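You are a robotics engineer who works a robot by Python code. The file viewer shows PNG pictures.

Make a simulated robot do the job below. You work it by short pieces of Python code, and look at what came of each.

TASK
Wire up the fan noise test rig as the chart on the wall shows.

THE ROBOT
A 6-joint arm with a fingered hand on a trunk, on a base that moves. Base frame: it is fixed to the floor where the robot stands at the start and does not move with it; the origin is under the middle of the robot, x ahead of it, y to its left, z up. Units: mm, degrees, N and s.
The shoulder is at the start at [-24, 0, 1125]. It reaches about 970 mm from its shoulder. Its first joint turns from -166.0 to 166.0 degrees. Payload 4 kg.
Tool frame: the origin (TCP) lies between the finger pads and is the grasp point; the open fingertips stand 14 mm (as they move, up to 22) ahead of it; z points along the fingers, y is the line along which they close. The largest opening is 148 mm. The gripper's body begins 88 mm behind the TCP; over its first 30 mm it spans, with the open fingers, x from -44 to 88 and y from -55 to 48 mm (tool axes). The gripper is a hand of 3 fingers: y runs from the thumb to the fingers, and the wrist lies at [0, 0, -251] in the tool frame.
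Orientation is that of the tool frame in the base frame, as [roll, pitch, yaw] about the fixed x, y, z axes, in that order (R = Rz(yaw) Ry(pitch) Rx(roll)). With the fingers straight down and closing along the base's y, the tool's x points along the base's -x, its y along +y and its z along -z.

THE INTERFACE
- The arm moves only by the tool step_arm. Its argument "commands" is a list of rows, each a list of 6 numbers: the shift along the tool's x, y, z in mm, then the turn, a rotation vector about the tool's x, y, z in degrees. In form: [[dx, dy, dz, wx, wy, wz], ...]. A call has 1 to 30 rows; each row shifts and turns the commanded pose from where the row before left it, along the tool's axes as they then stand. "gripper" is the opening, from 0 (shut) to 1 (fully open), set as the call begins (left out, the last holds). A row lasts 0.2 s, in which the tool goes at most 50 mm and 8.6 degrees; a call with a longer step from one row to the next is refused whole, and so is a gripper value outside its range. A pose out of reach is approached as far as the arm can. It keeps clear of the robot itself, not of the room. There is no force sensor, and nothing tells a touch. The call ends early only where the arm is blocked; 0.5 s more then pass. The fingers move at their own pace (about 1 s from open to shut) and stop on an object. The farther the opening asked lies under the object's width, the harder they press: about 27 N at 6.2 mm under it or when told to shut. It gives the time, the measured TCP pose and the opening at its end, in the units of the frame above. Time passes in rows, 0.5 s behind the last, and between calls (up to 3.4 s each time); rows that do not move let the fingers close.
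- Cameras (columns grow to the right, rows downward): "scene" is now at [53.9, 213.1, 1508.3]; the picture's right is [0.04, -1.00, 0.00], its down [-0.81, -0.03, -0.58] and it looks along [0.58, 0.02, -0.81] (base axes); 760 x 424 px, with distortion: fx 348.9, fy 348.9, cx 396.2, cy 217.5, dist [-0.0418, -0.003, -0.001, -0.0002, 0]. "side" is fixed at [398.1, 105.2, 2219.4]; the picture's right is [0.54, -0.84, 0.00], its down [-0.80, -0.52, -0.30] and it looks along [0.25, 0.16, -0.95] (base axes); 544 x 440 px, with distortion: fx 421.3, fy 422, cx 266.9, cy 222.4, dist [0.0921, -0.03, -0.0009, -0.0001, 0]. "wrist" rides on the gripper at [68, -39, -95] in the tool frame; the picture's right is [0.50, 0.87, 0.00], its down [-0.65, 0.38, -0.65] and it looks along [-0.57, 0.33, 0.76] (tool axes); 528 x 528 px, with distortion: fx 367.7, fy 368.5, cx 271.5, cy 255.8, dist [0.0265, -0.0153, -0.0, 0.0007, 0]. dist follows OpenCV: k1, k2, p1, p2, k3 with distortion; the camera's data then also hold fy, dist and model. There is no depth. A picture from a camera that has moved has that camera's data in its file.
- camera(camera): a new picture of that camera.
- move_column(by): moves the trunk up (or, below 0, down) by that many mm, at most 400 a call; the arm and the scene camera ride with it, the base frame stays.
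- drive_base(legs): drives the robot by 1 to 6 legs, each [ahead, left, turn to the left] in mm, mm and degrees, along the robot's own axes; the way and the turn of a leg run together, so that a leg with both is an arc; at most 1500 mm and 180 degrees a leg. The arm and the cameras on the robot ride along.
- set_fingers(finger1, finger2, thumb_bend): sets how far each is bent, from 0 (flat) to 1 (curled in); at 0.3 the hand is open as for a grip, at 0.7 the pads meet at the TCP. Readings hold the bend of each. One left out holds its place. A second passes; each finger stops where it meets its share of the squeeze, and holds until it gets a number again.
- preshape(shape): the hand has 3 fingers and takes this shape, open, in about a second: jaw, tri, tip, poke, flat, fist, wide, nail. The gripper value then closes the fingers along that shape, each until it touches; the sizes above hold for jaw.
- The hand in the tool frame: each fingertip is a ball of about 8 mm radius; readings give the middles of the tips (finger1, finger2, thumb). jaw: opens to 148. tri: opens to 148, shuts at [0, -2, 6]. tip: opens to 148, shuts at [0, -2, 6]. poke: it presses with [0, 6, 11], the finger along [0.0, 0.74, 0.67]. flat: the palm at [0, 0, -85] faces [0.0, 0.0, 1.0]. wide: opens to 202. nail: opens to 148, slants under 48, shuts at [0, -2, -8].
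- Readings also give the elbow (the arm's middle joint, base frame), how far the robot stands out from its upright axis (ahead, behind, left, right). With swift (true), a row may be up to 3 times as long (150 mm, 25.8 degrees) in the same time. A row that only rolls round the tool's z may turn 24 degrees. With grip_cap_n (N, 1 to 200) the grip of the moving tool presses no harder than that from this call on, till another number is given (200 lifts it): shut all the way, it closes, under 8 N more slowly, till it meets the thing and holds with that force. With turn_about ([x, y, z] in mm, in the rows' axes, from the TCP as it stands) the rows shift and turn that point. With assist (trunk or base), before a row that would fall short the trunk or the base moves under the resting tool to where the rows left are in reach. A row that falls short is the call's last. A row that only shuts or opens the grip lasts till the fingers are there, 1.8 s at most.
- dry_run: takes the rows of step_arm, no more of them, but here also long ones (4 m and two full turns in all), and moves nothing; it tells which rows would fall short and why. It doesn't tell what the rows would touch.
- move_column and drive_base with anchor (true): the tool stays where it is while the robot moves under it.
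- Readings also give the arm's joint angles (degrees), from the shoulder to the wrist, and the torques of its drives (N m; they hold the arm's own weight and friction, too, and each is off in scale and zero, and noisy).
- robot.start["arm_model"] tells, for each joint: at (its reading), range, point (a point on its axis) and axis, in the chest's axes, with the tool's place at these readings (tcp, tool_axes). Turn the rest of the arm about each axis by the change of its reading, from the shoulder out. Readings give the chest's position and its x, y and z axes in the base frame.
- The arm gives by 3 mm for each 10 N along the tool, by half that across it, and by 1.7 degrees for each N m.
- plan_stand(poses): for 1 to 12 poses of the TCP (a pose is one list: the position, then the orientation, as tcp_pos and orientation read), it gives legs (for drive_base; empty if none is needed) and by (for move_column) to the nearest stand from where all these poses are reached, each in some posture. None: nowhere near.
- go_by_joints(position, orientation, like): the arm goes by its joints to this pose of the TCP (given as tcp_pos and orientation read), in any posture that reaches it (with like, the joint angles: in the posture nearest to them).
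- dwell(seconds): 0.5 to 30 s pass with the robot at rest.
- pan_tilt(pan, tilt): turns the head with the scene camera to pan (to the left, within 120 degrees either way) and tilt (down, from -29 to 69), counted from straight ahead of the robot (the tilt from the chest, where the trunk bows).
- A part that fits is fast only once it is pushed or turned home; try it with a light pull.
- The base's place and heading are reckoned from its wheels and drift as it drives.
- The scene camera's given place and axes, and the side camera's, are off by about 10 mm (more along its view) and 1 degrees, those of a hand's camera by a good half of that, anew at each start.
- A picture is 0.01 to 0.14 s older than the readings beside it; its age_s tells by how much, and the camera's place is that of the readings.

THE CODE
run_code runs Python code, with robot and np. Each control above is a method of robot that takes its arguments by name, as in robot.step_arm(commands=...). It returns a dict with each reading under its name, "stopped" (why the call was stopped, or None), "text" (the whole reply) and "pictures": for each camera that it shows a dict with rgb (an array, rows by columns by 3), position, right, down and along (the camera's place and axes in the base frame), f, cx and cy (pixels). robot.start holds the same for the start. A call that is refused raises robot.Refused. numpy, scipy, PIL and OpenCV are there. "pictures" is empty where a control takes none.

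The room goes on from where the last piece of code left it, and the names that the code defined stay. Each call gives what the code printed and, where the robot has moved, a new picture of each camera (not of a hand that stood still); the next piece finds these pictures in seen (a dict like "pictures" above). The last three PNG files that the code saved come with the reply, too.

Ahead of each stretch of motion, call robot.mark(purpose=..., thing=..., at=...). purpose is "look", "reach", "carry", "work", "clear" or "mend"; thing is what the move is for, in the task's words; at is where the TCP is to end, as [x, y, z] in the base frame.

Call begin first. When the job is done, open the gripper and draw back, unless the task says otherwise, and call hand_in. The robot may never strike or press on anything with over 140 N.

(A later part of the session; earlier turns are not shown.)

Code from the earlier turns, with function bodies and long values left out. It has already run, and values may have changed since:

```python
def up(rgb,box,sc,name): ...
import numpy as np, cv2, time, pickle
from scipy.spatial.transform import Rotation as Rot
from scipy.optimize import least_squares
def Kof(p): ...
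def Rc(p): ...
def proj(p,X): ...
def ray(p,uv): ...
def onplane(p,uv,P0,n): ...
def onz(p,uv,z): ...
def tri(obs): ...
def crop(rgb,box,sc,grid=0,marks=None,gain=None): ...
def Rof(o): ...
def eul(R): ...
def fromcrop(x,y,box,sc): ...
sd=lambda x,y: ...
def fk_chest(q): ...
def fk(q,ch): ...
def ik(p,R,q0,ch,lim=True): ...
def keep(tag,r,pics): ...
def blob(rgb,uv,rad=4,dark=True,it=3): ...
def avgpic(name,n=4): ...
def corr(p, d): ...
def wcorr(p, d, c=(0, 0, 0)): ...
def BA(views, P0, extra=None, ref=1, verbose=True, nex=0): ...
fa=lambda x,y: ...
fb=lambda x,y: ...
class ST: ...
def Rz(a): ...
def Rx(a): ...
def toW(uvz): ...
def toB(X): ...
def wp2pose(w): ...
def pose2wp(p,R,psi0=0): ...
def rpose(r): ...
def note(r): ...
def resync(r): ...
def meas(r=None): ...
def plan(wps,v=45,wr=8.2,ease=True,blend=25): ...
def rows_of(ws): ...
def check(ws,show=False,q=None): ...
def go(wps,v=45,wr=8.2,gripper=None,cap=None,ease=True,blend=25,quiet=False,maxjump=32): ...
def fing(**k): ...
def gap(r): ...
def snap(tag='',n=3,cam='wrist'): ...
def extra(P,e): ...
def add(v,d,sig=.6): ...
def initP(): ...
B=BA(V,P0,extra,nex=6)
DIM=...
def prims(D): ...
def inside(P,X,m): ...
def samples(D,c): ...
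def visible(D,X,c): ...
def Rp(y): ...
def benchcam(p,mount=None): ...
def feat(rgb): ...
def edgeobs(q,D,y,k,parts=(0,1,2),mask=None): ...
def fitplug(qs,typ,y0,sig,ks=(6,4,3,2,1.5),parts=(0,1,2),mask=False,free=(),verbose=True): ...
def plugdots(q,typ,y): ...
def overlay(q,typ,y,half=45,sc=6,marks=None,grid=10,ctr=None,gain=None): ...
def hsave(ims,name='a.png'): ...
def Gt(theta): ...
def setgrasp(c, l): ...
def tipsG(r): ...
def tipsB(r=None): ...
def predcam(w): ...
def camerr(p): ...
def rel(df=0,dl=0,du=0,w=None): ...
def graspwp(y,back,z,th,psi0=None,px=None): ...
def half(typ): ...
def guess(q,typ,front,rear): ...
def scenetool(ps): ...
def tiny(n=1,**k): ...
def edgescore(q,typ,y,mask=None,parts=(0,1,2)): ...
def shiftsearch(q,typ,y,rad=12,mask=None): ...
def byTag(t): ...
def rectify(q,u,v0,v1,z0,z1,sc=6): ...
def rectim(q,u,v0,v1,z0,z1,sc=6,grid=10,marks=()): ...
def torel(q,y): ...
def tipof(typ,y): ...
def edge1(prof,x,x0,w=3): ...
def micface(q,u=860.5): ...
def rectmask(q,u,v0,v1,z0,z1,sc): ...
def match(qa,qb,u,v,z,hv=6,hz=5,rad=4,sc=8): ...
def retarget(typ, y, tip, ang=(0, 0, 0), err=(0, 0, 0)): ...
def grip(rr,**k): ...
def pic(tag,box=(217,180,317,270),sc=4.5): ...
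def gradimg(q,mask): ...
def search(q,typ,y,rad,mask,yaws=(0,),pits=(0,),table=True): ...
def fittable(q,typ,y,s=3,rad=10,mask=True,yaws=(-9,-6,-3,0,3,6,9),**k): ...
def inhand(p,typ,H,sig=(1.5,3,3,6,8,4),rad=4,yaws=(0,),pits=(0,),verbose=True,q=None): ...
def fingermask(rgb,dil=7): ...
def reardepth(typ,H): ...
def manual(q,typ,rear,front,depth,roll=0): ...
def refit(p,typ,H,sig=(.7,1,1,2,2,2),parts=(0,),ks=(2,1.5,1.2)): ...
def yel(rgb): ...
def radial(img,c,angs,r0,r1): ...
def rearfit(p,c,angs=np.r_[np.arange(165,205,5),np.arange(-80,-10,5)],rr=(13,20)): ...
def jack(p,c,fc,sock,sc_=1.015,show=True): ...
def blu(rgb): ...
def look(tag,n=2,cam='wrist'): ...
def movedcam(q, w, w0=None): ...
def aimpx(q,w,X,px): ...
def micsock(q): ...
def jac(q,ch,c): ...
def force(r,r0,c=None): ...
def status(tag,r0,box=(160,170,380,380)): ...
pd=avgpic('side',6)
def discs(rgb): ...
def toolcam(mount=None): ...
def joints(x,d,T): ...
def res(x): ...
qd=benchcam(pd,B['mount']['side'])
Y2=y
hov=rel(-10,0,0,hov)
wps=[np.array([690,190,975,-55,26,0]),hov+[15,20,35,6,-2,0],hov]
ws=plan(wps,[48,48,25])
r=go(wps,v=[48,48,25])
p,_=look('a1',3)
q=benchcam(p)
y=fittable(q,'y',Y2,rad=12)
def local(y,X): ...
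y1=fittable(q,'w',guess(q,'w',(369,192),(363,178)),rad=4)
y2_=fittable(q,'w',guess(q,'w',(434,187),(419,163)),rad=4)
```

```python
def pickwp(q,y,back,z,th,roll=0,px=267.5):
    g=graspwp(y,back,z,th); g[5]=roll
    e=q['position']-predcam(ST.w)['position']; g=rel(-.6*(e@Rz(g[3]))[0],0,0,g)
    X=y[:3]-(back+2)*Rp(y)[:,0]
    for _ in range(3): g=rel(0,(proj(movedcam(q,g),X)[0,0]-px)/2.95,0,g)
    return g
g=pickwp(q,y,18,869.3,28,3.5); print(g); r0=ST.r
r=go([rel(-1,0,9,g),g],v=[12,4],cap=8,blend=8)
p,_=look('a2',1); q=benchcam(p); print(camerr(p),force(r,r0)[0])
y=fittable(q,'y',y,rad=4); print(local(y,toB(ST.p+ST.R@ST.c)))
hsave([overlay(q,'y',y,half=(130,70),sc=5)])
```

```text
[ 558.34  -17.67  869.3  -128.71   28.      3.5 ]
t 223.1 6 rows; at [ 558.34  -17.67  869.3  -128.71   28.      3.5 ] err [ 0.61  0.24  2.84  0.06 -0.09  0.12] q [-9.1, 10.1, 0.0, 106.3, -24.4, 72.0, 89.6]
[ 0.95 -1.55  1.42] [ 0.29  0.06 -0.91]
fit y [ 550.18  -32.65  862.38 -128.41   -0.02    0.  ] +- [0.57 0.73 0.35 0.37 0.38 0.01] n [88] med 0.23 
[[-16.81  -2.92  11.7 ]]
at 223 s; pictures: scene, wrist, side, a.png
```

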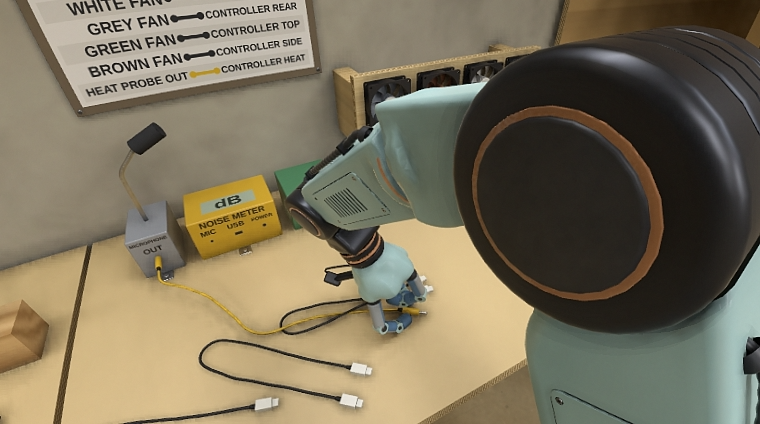

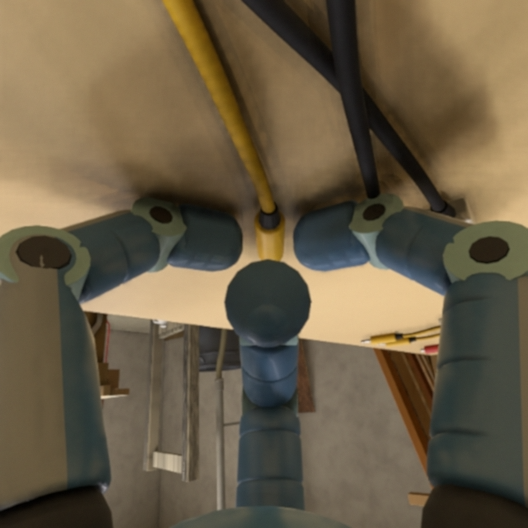

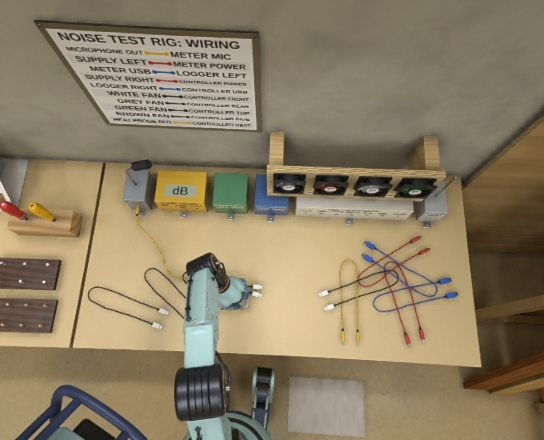

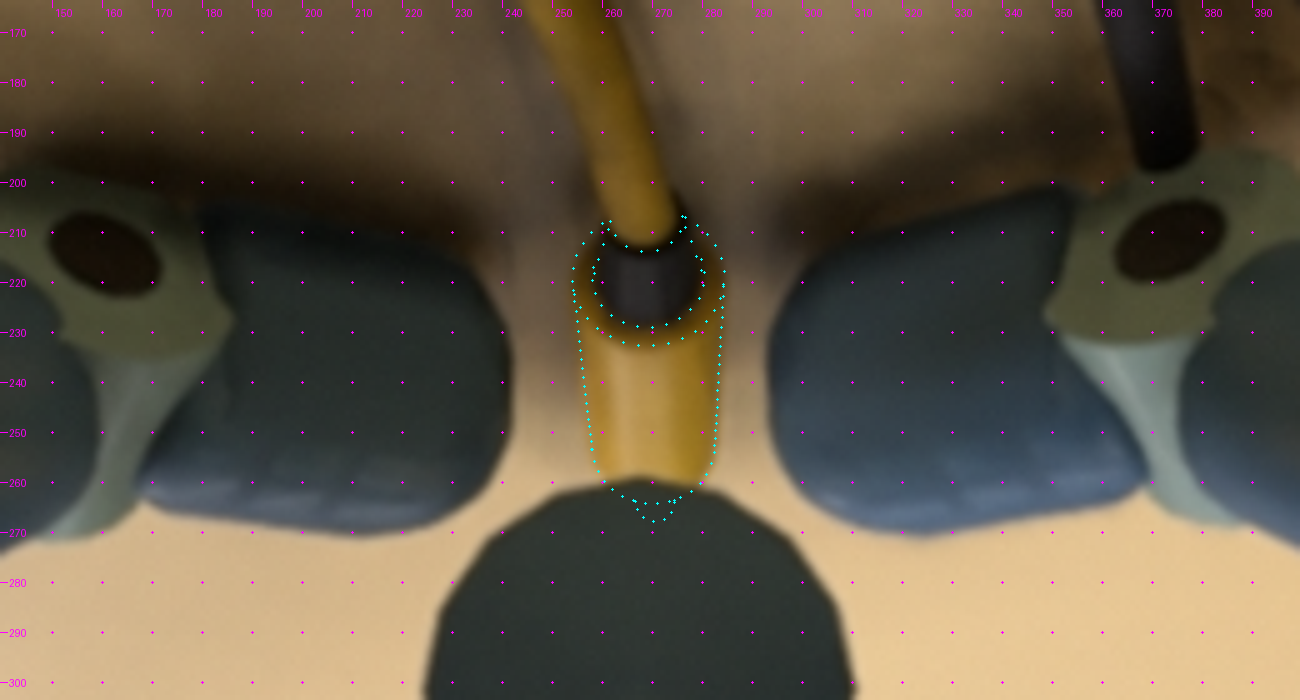

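```python
r=fing(finger1=0.8,thumb_bend=0.675)
```

```text
bend [0.72, 1.0, 0.61] tips [ -6.12  10.    -5.6  -20.5    0.29 -44.5   -6.68 -12.77  -5.7 ] gap 6.8
at 224 s; pictures: scene, wrist, side
```

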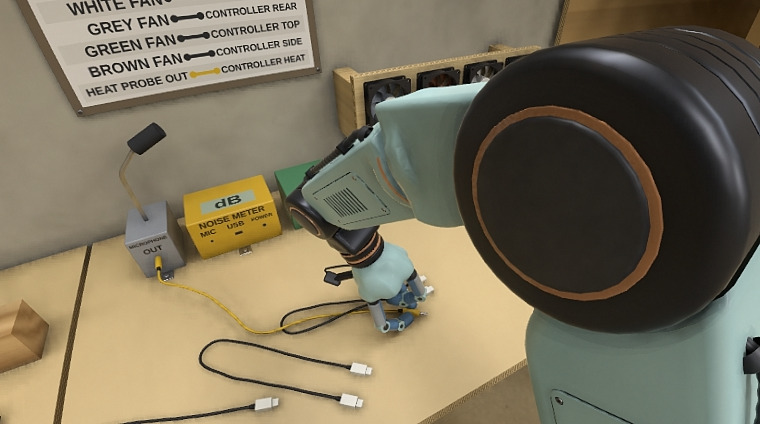

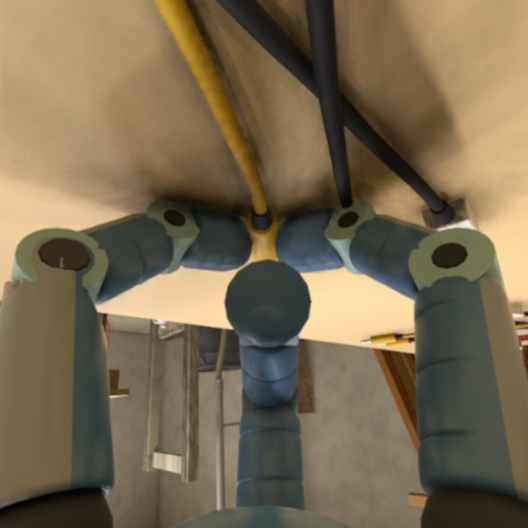

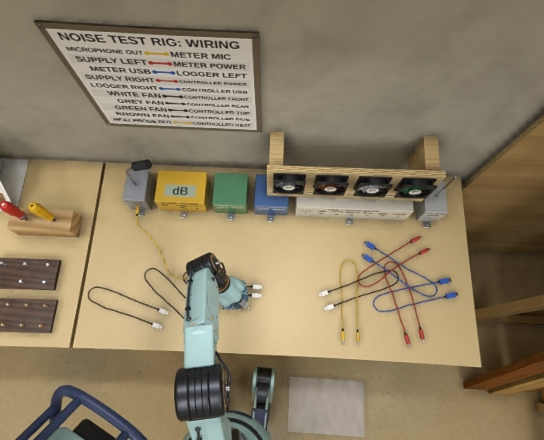

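```python
print(force(ST.r,r0)[0])
p,_=look('a3',1); q=benchcam(p); hsave([overlay(q,'y',y,half=(130,70),sc=5)])
```

```text
[-0.17 -1.43 -3.93]
at 225 s; pictures: a.png
```

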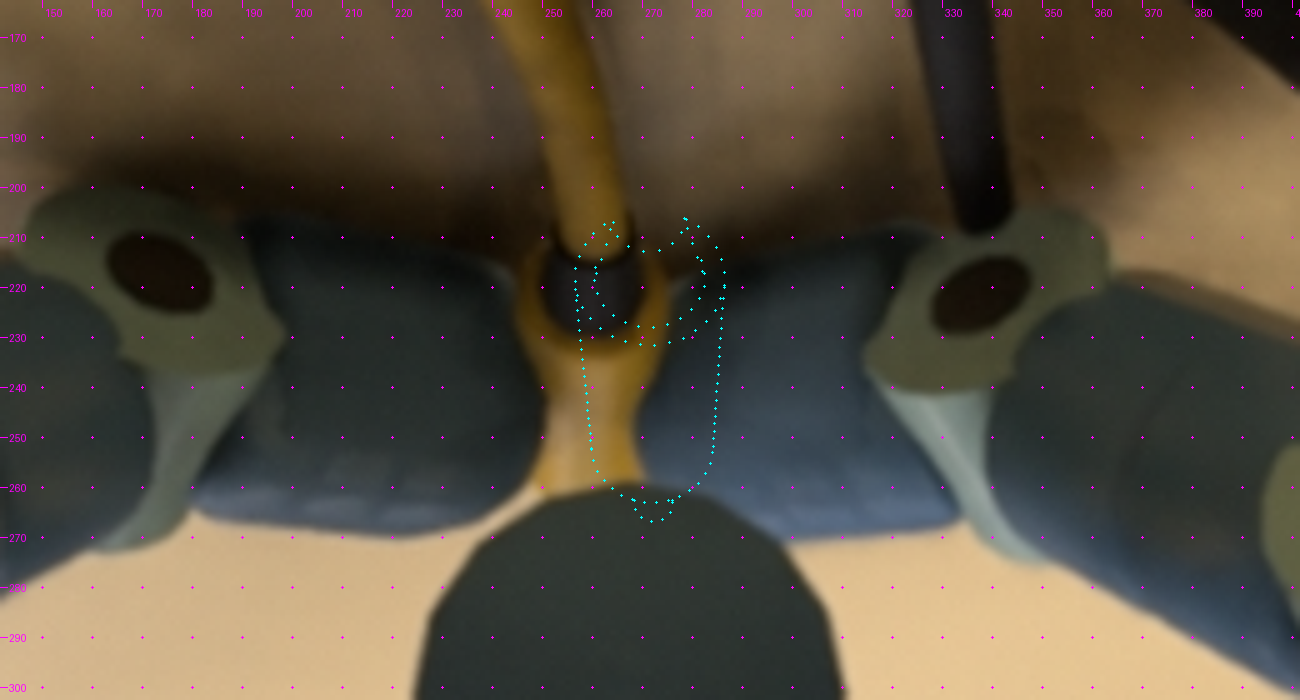

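```python
robot.mark(purpose='carry',thing='yellow plug to METER MIC',at=toW([822,243,903]).tolist())
r=go([ST.w+[0,0,6,0,0,0],ST.w+[0,3,30,2,3,-2]],v=[4,12],blend=6)
p,_=look('a4',2); q=benchcam(p); print(tipsG(r).ravel(),gap(r))
crop(p['rgb'],(200,170,340,280),8,grid=10,gain=.6).save('a.png')
```

```text
t 226.7 6 rows; at [ 558.34  -14.67  899.3  -126.71   31.      1.5 ] err [ 1.    0.45  0.98 -0.18 -0.16 -0.33] q [-10.2, 9.7, 0.0, 102.3, -24.4, 79.3, 86.0]
[ -4.5    6.41  -1.3  -20.5    0.29 -44.5   -9.18 -14.91  -5.1 ] 6.150395030337496
at 227 s; pictures: scene, wrist, side, a.png
```

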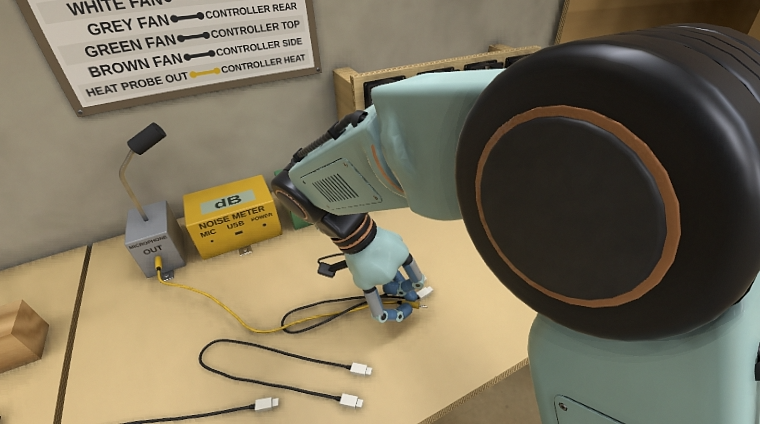

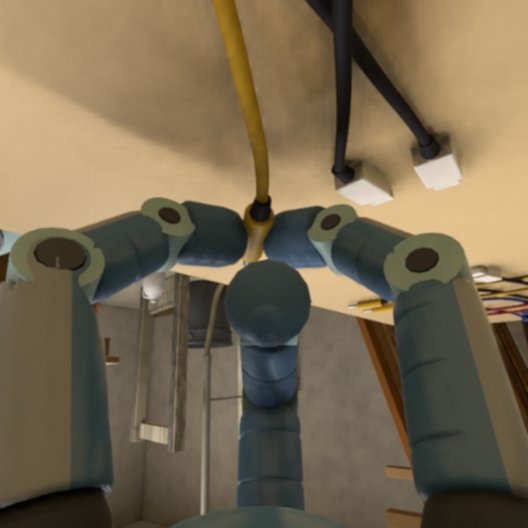

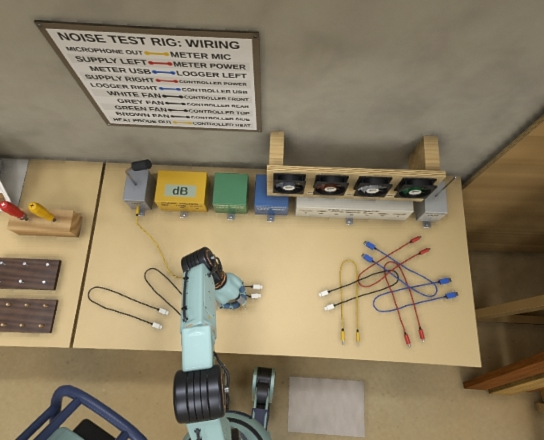

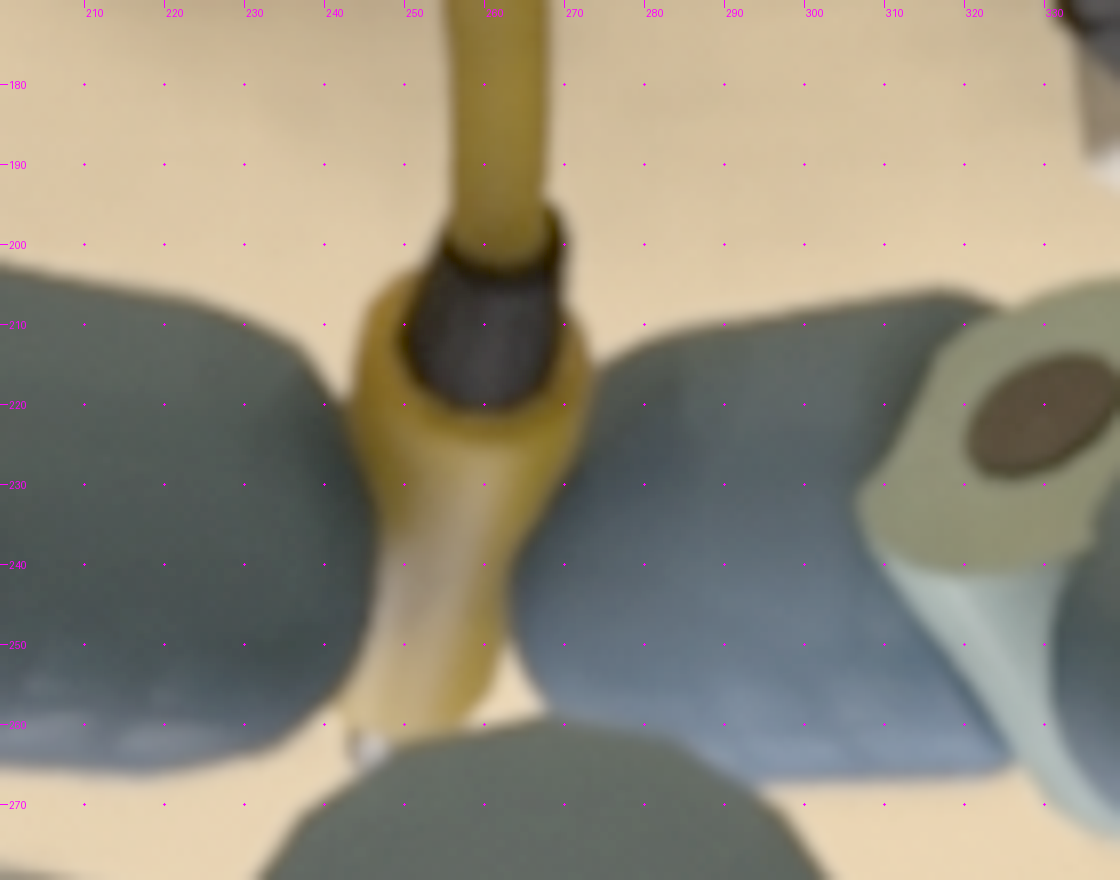

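```python
y0=manual(q,'y',(258.3,215.5),(249,250),116); print(y0)
yh=fitplug(q,'y',y0,[1.5,1.5,1.5,4,4,.01],mask=True,ks=(2.5,2,1.5),parts=(0,1)); H=torel(q,yh); print('rear depth',reardepth('y',H),'rel yaw',yh[3]-ST.w[3])
hsave([overlay(q,'y',yh,half=(40,45),sc=9,gain=.7)])
def heldat(w,H):
    qq=predcam(w); Rq=Rc(qq); R=Rq@H[0]; e=Rot.from_matrix(R).as_euler('ZYX',degrees=True); return np.r_[qq['position']+Rq@H[1],e[0],-e[1],e[2]]
def place(typ,H,tip,ang=(0,0,0),w0=None,roll=0):
    # waypoint that puts the held plug's tip at tip with yaw/pitch/roll ang (camera frame without tracking error)
    w=np.array([tip[0]-30,tip[1],tip[2]+6,ang[0],33,roll] if w0 is None else w0,float); rnd=DIM[typ]['kind']=='r'
    def f(x):
        yy=heldat(x,H); return np.r_[tipof(typ,yy)-tip,yy[3]-ang[0],yy[4]-ang[1],(x[5]-roll) if rnd else yy[5]-ang[2]]
    return least_squares(f,w).x
SOCK={'m_mic':np.array([860,244,897.])}
wA=place('y',H,SOCK['m_mic']+[-32,-8,27]); print(wA, proj(predcam(wA),SOCK['m_mic']))
wps=[np.array([600,-15,945,-100,30,0]),np.array([680,50,965,-45,30,0]),np.array([745,170,950,-8,30,0]),wA]
ws=plan(wps,[30,35,35,22]); print(check(ws)[:2],len(ws))
```

```text
[ 542.59  -25.    890.73 -136.08    3.17    0.  ]
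fit y [ 542.85  -25.03  891.1  -135.91    4.06    0.  ] +- [0.86 1.02 0.51 0.48 1.02 0.01] n [32] med 0.09 
rear depth 115.910495578528 rel yaw -9.203891991900548
[797.   240.21 934.12   8.96  26.52   0.  ] [[256.69 237.87]]
(np.float64(6.367274607270612e-12), np.float64(8.800522262143582)) 21
at 227 s; pictures: a.png
```

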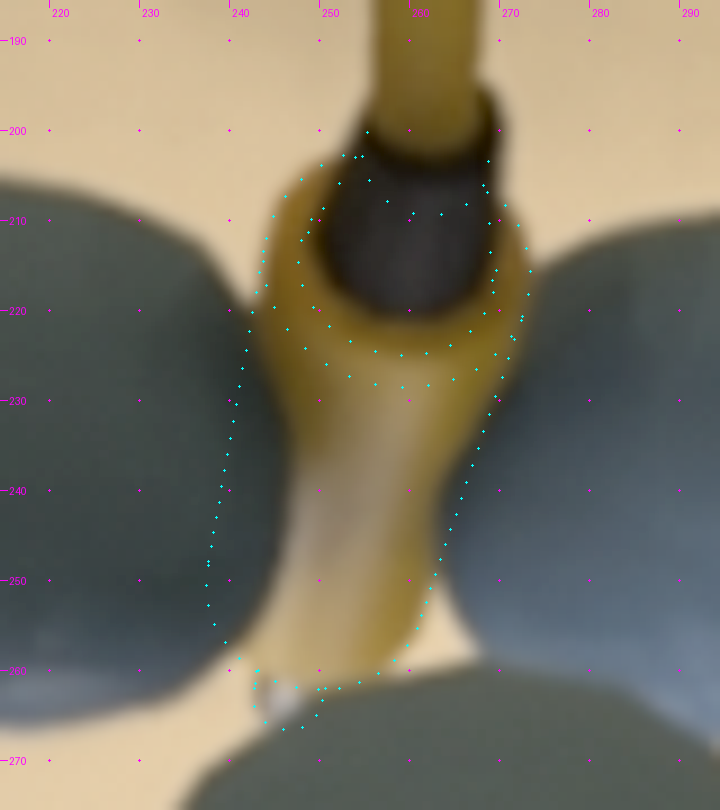

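```python
DIM['y'].update(rb=3.1)
wA=place('y',H,SOCK['m_mic']+[-42,-42,5]); print(wA, proj(predcam(wA),SOCK['m_mic']))
wps=[np.array([600,-15,945,-100,30,0]),np.array([680,50,960,-45,29,0]),np.array([745,150,935,-5,27,0]),wA]
r=go(wps,v=[30,35,35,20]); 
p,_=look('a5',3); q=benchcam(p); print(tipsG(r).ravel(),gap(r))
hsave([crop(p['rgb'],(220,180,300,280),8,grid=10,gain=.6),rectim(q,860,180,280,855,950,8,grid=10)])
```

```text
[787.   206.21 912.12   8.96  26.52   0.  ] [[316.3  285.74]]
t 231.3 21 rows; at [787.   206.21 912.12   8.96  26.52   0.  ] err [ 1.48  1.32  2.75 -0.11 -0.05  0.02] q [-21.0, 20.7, 0.0, 81.1, -13.4, 40.8, -42.2]
[ -4.5    6.41  -1.3  -20.5    0.29 -44.5   -9.18 -14.91  -5.1 ] 6.150395030337496
at 232 s; pictures: scene, wrist, side, a.png
```

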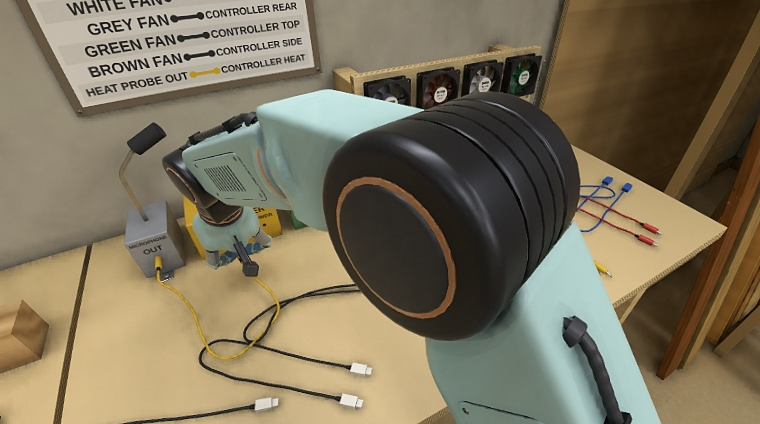

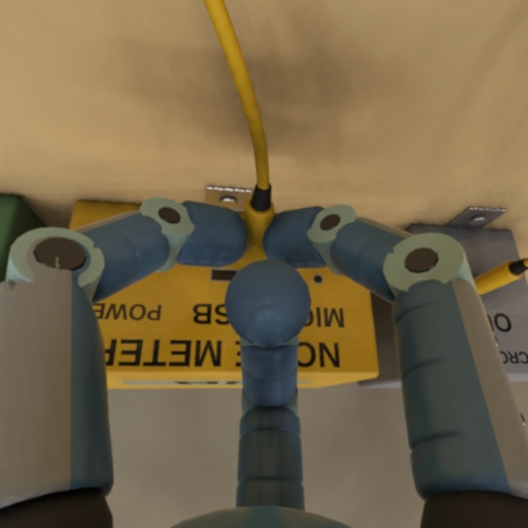

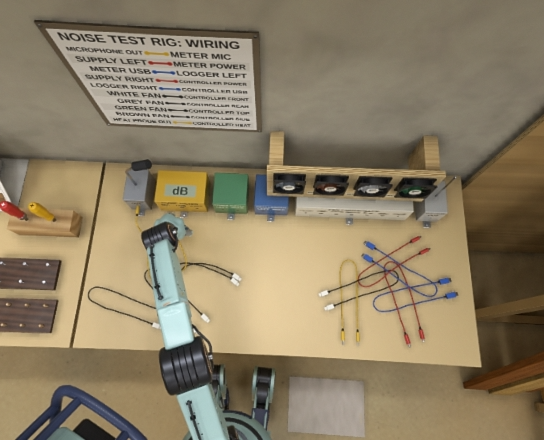

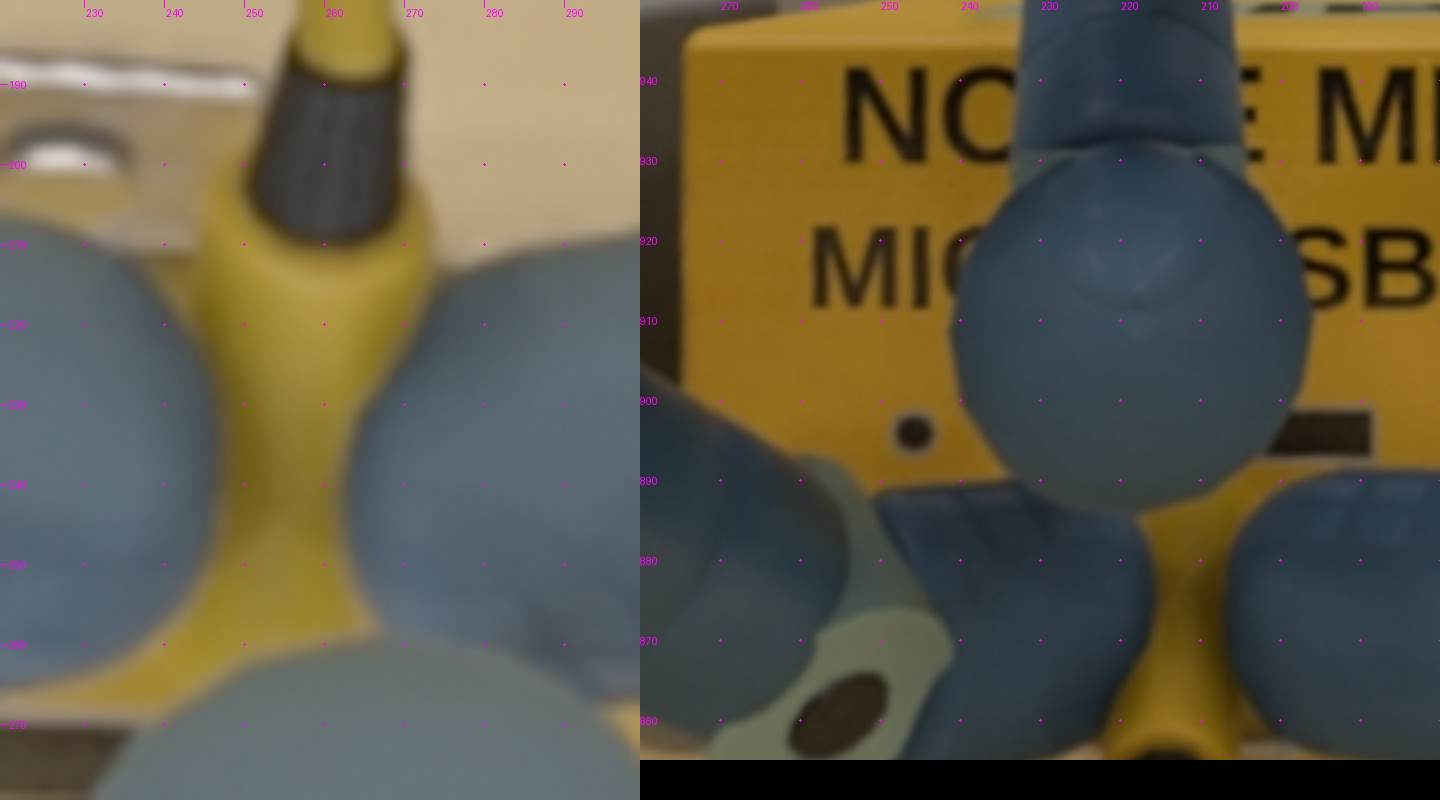

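```python
qA=q; sA=onplane(q,blob(p['rgb'],proj(q,[860,245.8,896])[0],5),[860,0,0],[1,0,0])[0]; print(sA,camerr(p))
r0=ST.r
w=np.array([790,244,870.2,9,38,0]); robot.mark(purpose='mend',thing='yellow plug: level it on the bench',at=wp2pose(w)[0].tolist())
r=go([w+[0,-2,12,0,-1,0],w],v=[20,4],blend=8)
p,_=look('a6',2); q=benchcam(p); print(tipsG(r).ravel(),gap(r),force(r,r0)[0])
hsave([crop(p['rgb'],(220,180,300,280),8,grid=10,gain=.6),rectim(q,860,200,290,855,950,8,grid=10)])
```

```text
[860.   245.78 895.85] [1.84 2.09 2.13]
t 233.8 7 rows; at [790.  244.  870.2   9.   38.    0. ] err [ 1.06  0.04  3.13 -0.16 -0.08  0.44] q [-25.0, 21.5, 0.0, 92.3, -38.1, 21.2, -15.3]
[ -3.34   5.62  -1.5  -20.5    0.29 -44.5   -9.18 -14.91  -5.1 ] 5.644629818964333 [ 0.92 -0.01 -3.99]
at 234 s; pictures: scene, wrist, side, a.png
```

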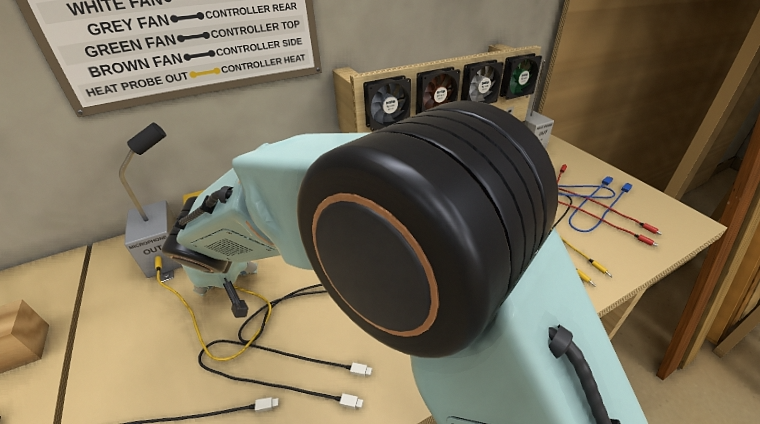

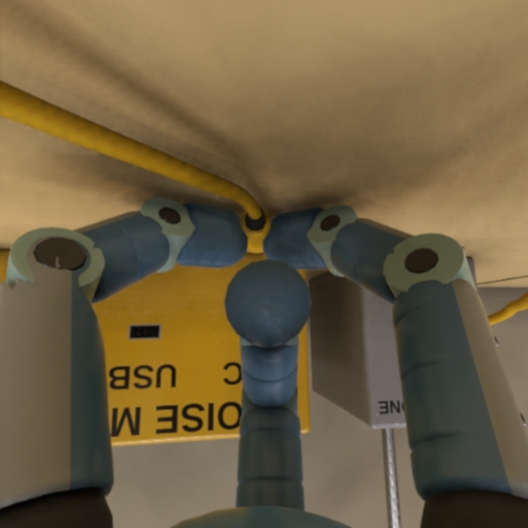

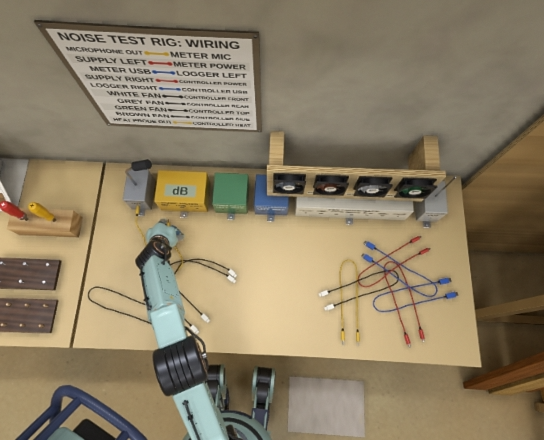

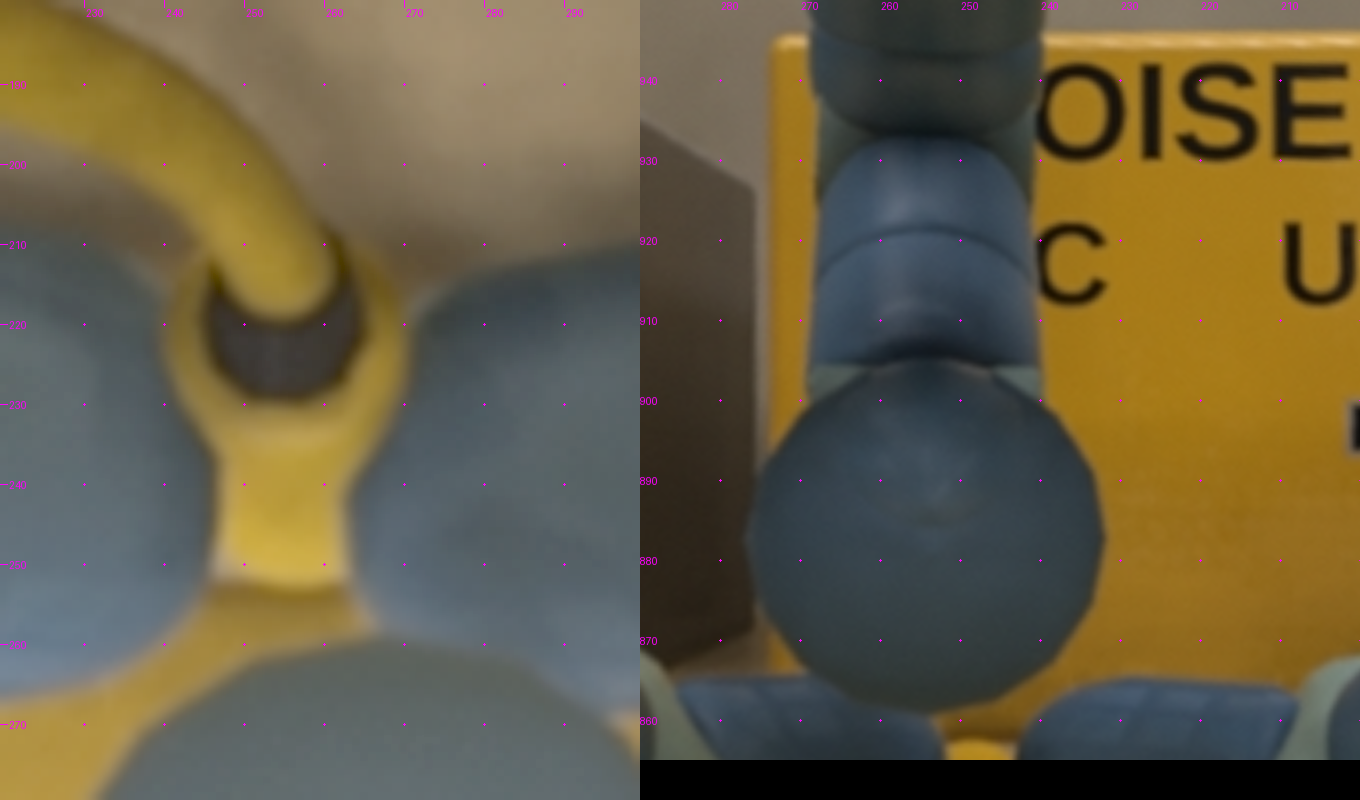

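```python
PM=np.zeros((528,528),np.uint8)
cv2.fillPoly(PM,[np.array([(0,218),(120,198),(160,185),(240,190),(290,190),(345,190),(440,215),(490,230),(515,300),(525,528),(385,528),(382,300),(330,282),(318,280),(318,345),(306,352),(306,528),(233,528),(233,345),(220,330),(220,277),(170,280),(116,308),(124,528),(0,528)])],1); PM[505:]=1; PM=PM>0
def facepts(q,u,vv,zz,mask):
    uv=proj(q,np.c_[np.full(vv.size,u),vv.ravel(),zz.ravel()]).reshape(*vv.shape,2).astype(np.float32)
    g=cv2.remap(np.log(q['rgb'].astype(np.float32).mean(2)+12),uv[...,0],uv[...,1],cv2.INTER_CUBIC)
    ok=cv2.remap((~mask).astype(np.float32),uv[...,0],uv[...,1],cv2.INTER_LINEAR)>.99
    w=ok.astype(np.float32); hp=g-cv2.GaussianBlur(g*w,(0,0),8)/(cv2.GaussianBlur(w,(0,0),8)+1e-4)
    return hp*w,w
def track(qa,qb,X,vr=(-45,45),zr=(-30,50),ma=None,mb=None,rad=6,sc=3,show=False):
    # where the face point X of picture qa is in picture qb
    ma=PM if ma is None else ma; mb=PM if mb is None else mb
    vs=np.arange(X[1]+vr[1],X[1]+vr[0],-1/sc); zs=np.arange(X[2]+zr[1],X[2]+zr[0],-1/sc); n=rad*sc
    A,wa=facepts(qa,X[0],*np.meshgrid(vs,zs),ma)
    Bq,wb=facepts(qb,X[0],*np.meshgrid(vs[0]+rad-np.arange(len(vs)+2*n)/sc,zs[0]+rad-np.arange(len(zs)+2*n)/sc),mb)
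    c=lambda a,b:cv2.matchTemplate(b.astype(np.float32),a.astype(np.float32),cv2.TM_CCORR)
    R=c(A,Bq)/np.sqrt(c(A*A,wb)*c(wa,Bq*Bq)+1e-6); j,i=np.unravel_index(R.argmax(),R.shape)
    sub=lambda a,b,d:.5*(a-d)/(a-2*b+d)
    if 0<i<2*n and 0<j<2*n: ii=i+sub(*R[j,i-1:i+2]); jj=j+sub(*R[j-1:j+2,i])
    else: ii,jj=i,j; print('track at border')
    d=np.array([0,rad-ii/sc,rad-jj/sc]); print('track',d[1:],'ncc %.2f'%R.max(),'area %d'%(c(wa,wb)[j,i]/sc/sc))
    return X+d
def circle(img,c,angs,rr,r=None,it=2):
    c=np.array(c,float)
    for _ in range(it):
        E=radial(img,c,angs,*rr); w=np.clip(E[:,2]/np.median(E[:,2]),0,1)
        s=least_squares(lambda z:w*(np.hypot(E[:,0]-z[0],E[:,1]-z[1])-(z[2] if r is None else r)),np.r_[c,np.mean(rr)],loss='soft_l1',f_scale=.3); c=s.x[:2]
    return s.x,E
y0=manual(q,'y',(255,220.5),(257,240.5),115); print(y0)
yh=fitplug(q,'y',y0,[1.5,1.5,1.5,3,3,.01],mask=True,ks=(2,1.5),parts=(0,)); H=torel(q,yh); print('rear depth',reardepth('y',H),'rel yaw',yh[3]-ST.w[3])
im0=overlay(q,'y',yh,half=(35,40),sc=9,gain=.7)
s6=track(qA,q,sA,vr=(-60,30)); ce=q['position']-predcam(ST.w)['position']; print(s6,ce)
wB=place('y',H,sA+[-9,0,0]-[1.8,1.5,2]); print(wB)
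robot.mark(purpose='carry',thing='yellow plug to METER MIC',at=wp2pose(wB+[11,0,0,0,0,0])[0].tolist())
r=go([ST.w+[2,0,10,0,0,0],wB],v=[6,12],blend=10)
p,_=look('a7',3); q=benchcam(p); print(tipsG(r).ravel(),gap(r))
s7=track(qA,q,sA,vr=(-60,30)); yh=heldat(ST.w,H); yh[:3]+=q['position']-predcam(ST.w)['position']
hsave([im0,overlay(q,'y',yh,half=(35,40),sc=9,gain=.7,marks=proj(q,s7))])
```

```text
[811.87 243.11 862.38   7.84  -0.72   0.  ]
fit y [811.88 242.97 862.52   7.47  -0.29   0.  ] +- [1.44 0.52 0.38 1.09 1.01 0.01] n [15] med 0.07 
rear depth 115.00314170170243 rel yaw -1.5281615032682643
track [-0.97  0.57] ncc 0.83 area 533
[860.   244.81 896.42] [2.45 0.62 2.83]
[816.91 248.04 904.28   1.29  38.3    0.  ]
t 235.4 7 rows; at [816.91 248.04 904.28   1.29  38.3    0.  ] err [ 1.57 -0.12  1.58  0.2   0.05  0.01] q [-26.7, 23.9, 0.0, 82.6, -39.0, 31.3, -9.8]
[ -5.14   5.51  -0.8  -20.5    0.29 -44.5   -9.18 -14.91  -5.1 ] 5.247823417940953
track [-1.21  0.95] ncc 0.81 area 518
at 236 s; pictures: scene, wrist, side, a.png
```

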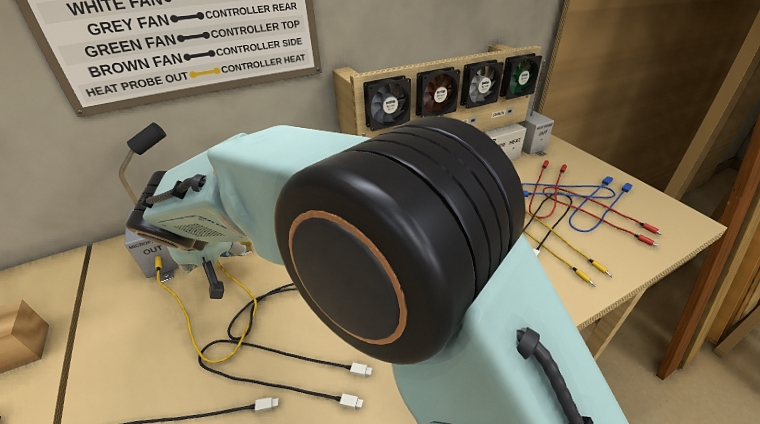

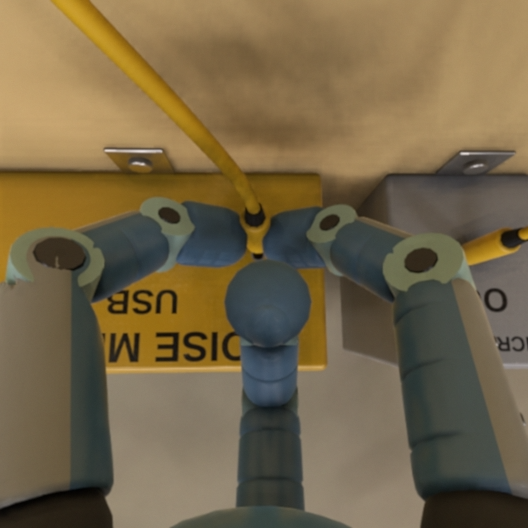

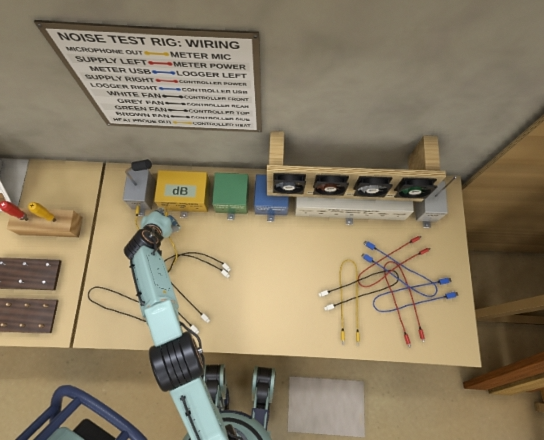

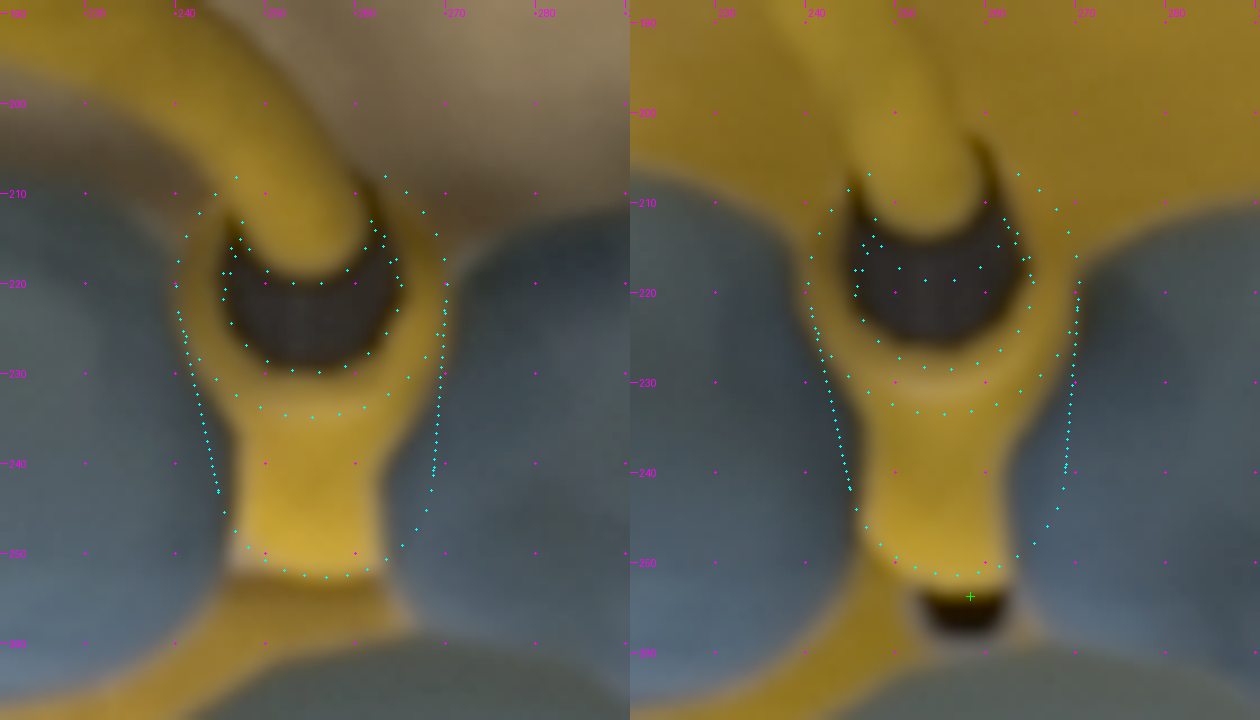

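```python
def report(typ,yh,s): print('plug',yh,'tip-socket',tipof(typ,yh)-s)
def aim(typ,q,yh,s,du,ang=(0,0,0),roll=0):
    # waypoint that brings the tip (plug seen as yh in q) to the socket s + du along the axis
    H=torel(q,yh); e=q['position']-predcam(ST.w)['position']
    return place(typ,H,s+[du,0,0]-e,ang,w0=ST.w.copy(),roll=roll)
yh=manual(q,'y',(254.3,217),(257.3,241),115); report('y',yh,s7)
w1=aim('y',q,yh,s7,-3); w2=aim('y',q,yh,s7,3.5); print(ST.w,w1,w2); r0=ST.r
robot.mark(purpose='work',thing='yellow plug into METER MIC',at=wp2pose(w2)[0].tolist())
r=go([w1,w2],v=[3,2],wr=2,blend=4)
p,_=look('a8',3); q=benchcam(p); print(tipsG(r).ravel(),gap(r),force(r,r0)[0])
s8=track(qA,q,sA,vr=(-60,30)); H=torel(benchcam(byTag('a7')['pics']['wrist']),yh); yh2=heldat(ST.w,H); yh2[:3]+=q['position']-predcam(ST.w)['position']; report('y',yh2,s8)
hsave([overlay(q,'y',yh2,half=(35,40),sc=9,gain=.7,marks=proj(q,s8))])
```

```text
plug [838.25 244.42 895.85   1.06   2.4    0.  ] tip-socket [-8.57  0.1  -0.4 ]
[816.91 248.04 904.28   1.29  38.3    0.  ] [823.05 248.45 906.44   0.26  36.1    0.  ] [829.55 248.45 906.44   0.26  36.1    0.  ]
t 237.3 7 rows; at [829.55 248.45 906.44   0.26  36.1    0.  ] err [ 0.32 -0.11  2.2   0.14 -0.11  0.15] q [-26.1, 26.4, 0.0, 76.5, -32.5, 35.8, -15.9]
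[ -5.14   5.51  -0.8  -20.5    0.29 -44.5   -9.18 -14.91  -5.1 ] 5.247823417940953 [ 0.23 -0.33  1.69]
track [-0.64  0.84] ncc 0.68 area 476
plug [850.28 244.38 897.67  -0.     0.     0.23] tip-socket [ 3.48 -0.76  0.98]
at 237 s; pictures: scene, wrist, side, a.png
```

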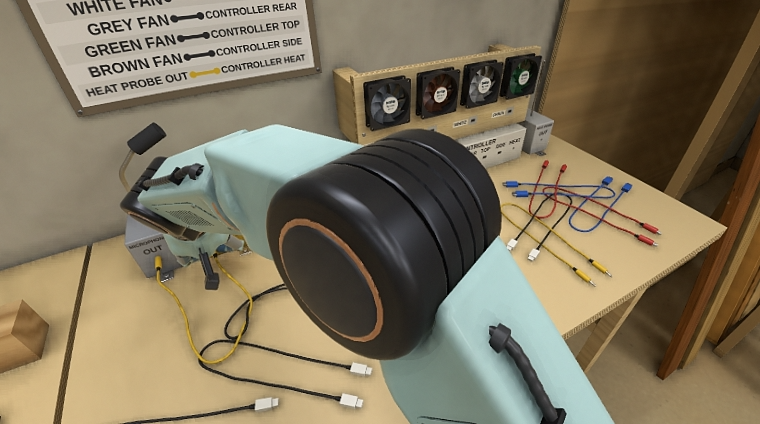

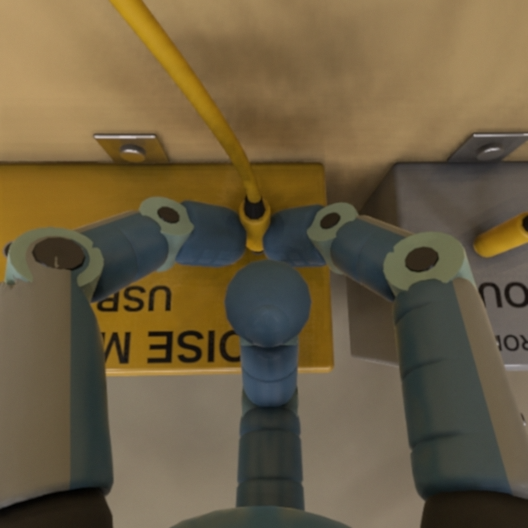

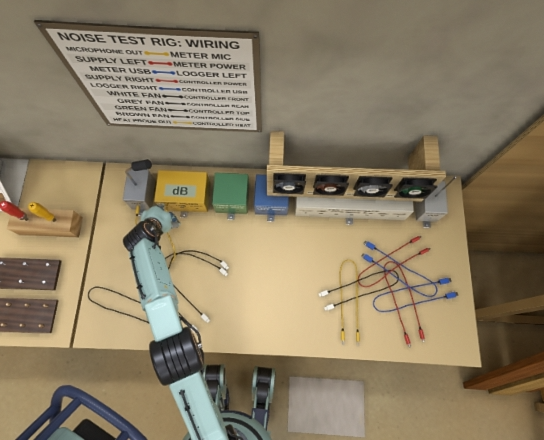

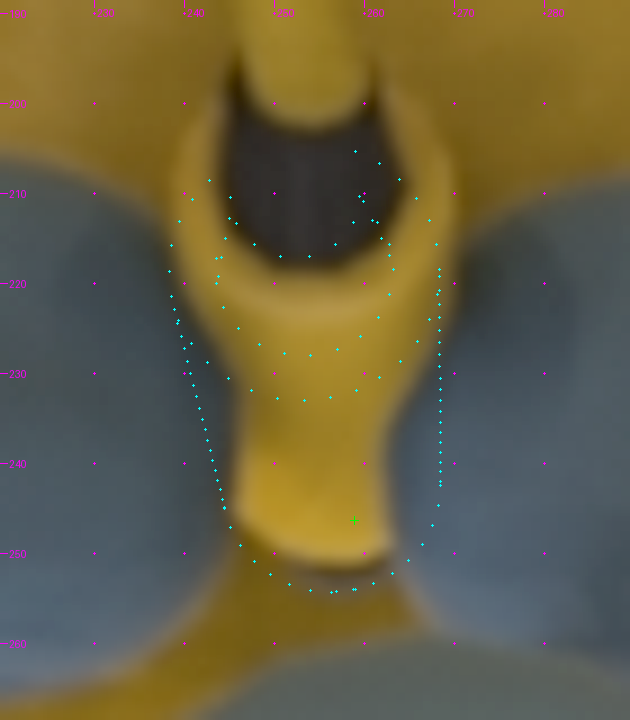

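```python
Yl=cv2.GaussianBlur(p['rgb'].astype(np.float32),(0,0),.5); br=Yl[...,0]+Yl[...,1]
def bootroot(p,c):
    g=-(p['rgb'].astype(np.float32)[...,:2].sum(2)); return circle(g,c,np.arange(0,181,8),(7,13.5))[0]
for t,c in(('a6',(255,220)),('a7',(254,217)),('a8',(254,208.5)),('z1',(270,221)),('z3',(270,212)),('z5',(268,211)),('z7',(265,201)),('z8',(266,206))):
    b=bootroot(byTag(t)['pics']['wrist'],c); print(t,b,367.7*3.1/b[2])
fr,E=circle(br,(257.5,238.5),np.arange(70,130,5),(9,16),r=12.7); print(fr)
b=bootroot(p,(254,208.5))
for dep in(108,110,112):
    yh=manual(q,'y',b[:2]+[.5,.5],fr[:2],dep); report('y',yh,s8)
```

```text
a6 [255.01 219.98  10.48] 108.7565543131231
a7 [254.25 216.16  10.56] 107.91130604459926
a8 [254.02 208.42  10.69] 106.61171204169592
z1 [271.01 220.35  10.3 ] 110.65981168272579
z3 [269.81 211.37  10.51] 108.48625561973225
z5 [267.97 210.33  10.86] 104.97716040013323
z7 [264.27 200.13  11.03] 103.30339909737918
z8 [266.63 205.07  11.28] 101.03105171192074
[256.86 238.34  12.5 ]
plug [842.94 244.81 898.06  -0.45   1.69   0.  ] tip-socket [-3.87 -0.43  1.76]
plug [844.83 244.75 897.53  -0.42   2.02   0.  ] tip-socket [-1.98 -0.48  1.3 ]
plug [846.71 244.7  896.99  -0.4    2.35   0.  ] tip-socket [-0.1  -0.53  0.85]
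at 237 s; pictures: none, as the robot has not moved
```

```python
r=go([ST.w+[2.5,.3,-.8,0,0,0]],v=2)
p,_=look('a9',3); q=benchcam(p); print(tipsG(r).ravel(),gap(r),force(r,r0)[0])
s9=track(qA,q,sA,vr=(-60,30)); b=bootroot(p,(254,207)); Yl=cv2.GaussianBlur(p['rgb'].astype(np.float32),(0,0),.5); fr,E=circle(Yl[...,0]+Yl[...,1],(257,238),np.arange(70,130,5),(9,16),r=12.7)
print(b,fr); yh=manual(q,'y',b[:2]+[.3,.5],fr[:2],115*10.52/b[2]); report('y',yh,s9)
hsave([overlay(q,'y',yh,half=(35,40),sc=9,gain=.7,marks=proj(q,s9))])
```

```text
t 238.0 3 rows; at [832.05 248.75 905.64   0.26  36.1    0.  ] err [ 0.9   0.67  2.3   0.14 -0.11  0.15] q [-26.0, 26.7, 0.0, 76.0, -32.2, 35.9, -16.3]
[ -5.14   5.51  -0.8  -20.5    0.29 -44.5   -9.18 -14.91  -5.1 ] 5.247823417940953 [0.05 0.01 1.69]
track [-2.05  1.34] ncc 0.72 area 423
[253.63 204.09  10.99] [256.68 236.58  12.5 ]
plug [845.97 244.03 897.27  -0.24   3.51   0.  ] tip-socket [-0.85  0.25  0.89]
at 238 s; pictures: scene, wrist, side, a.png
```

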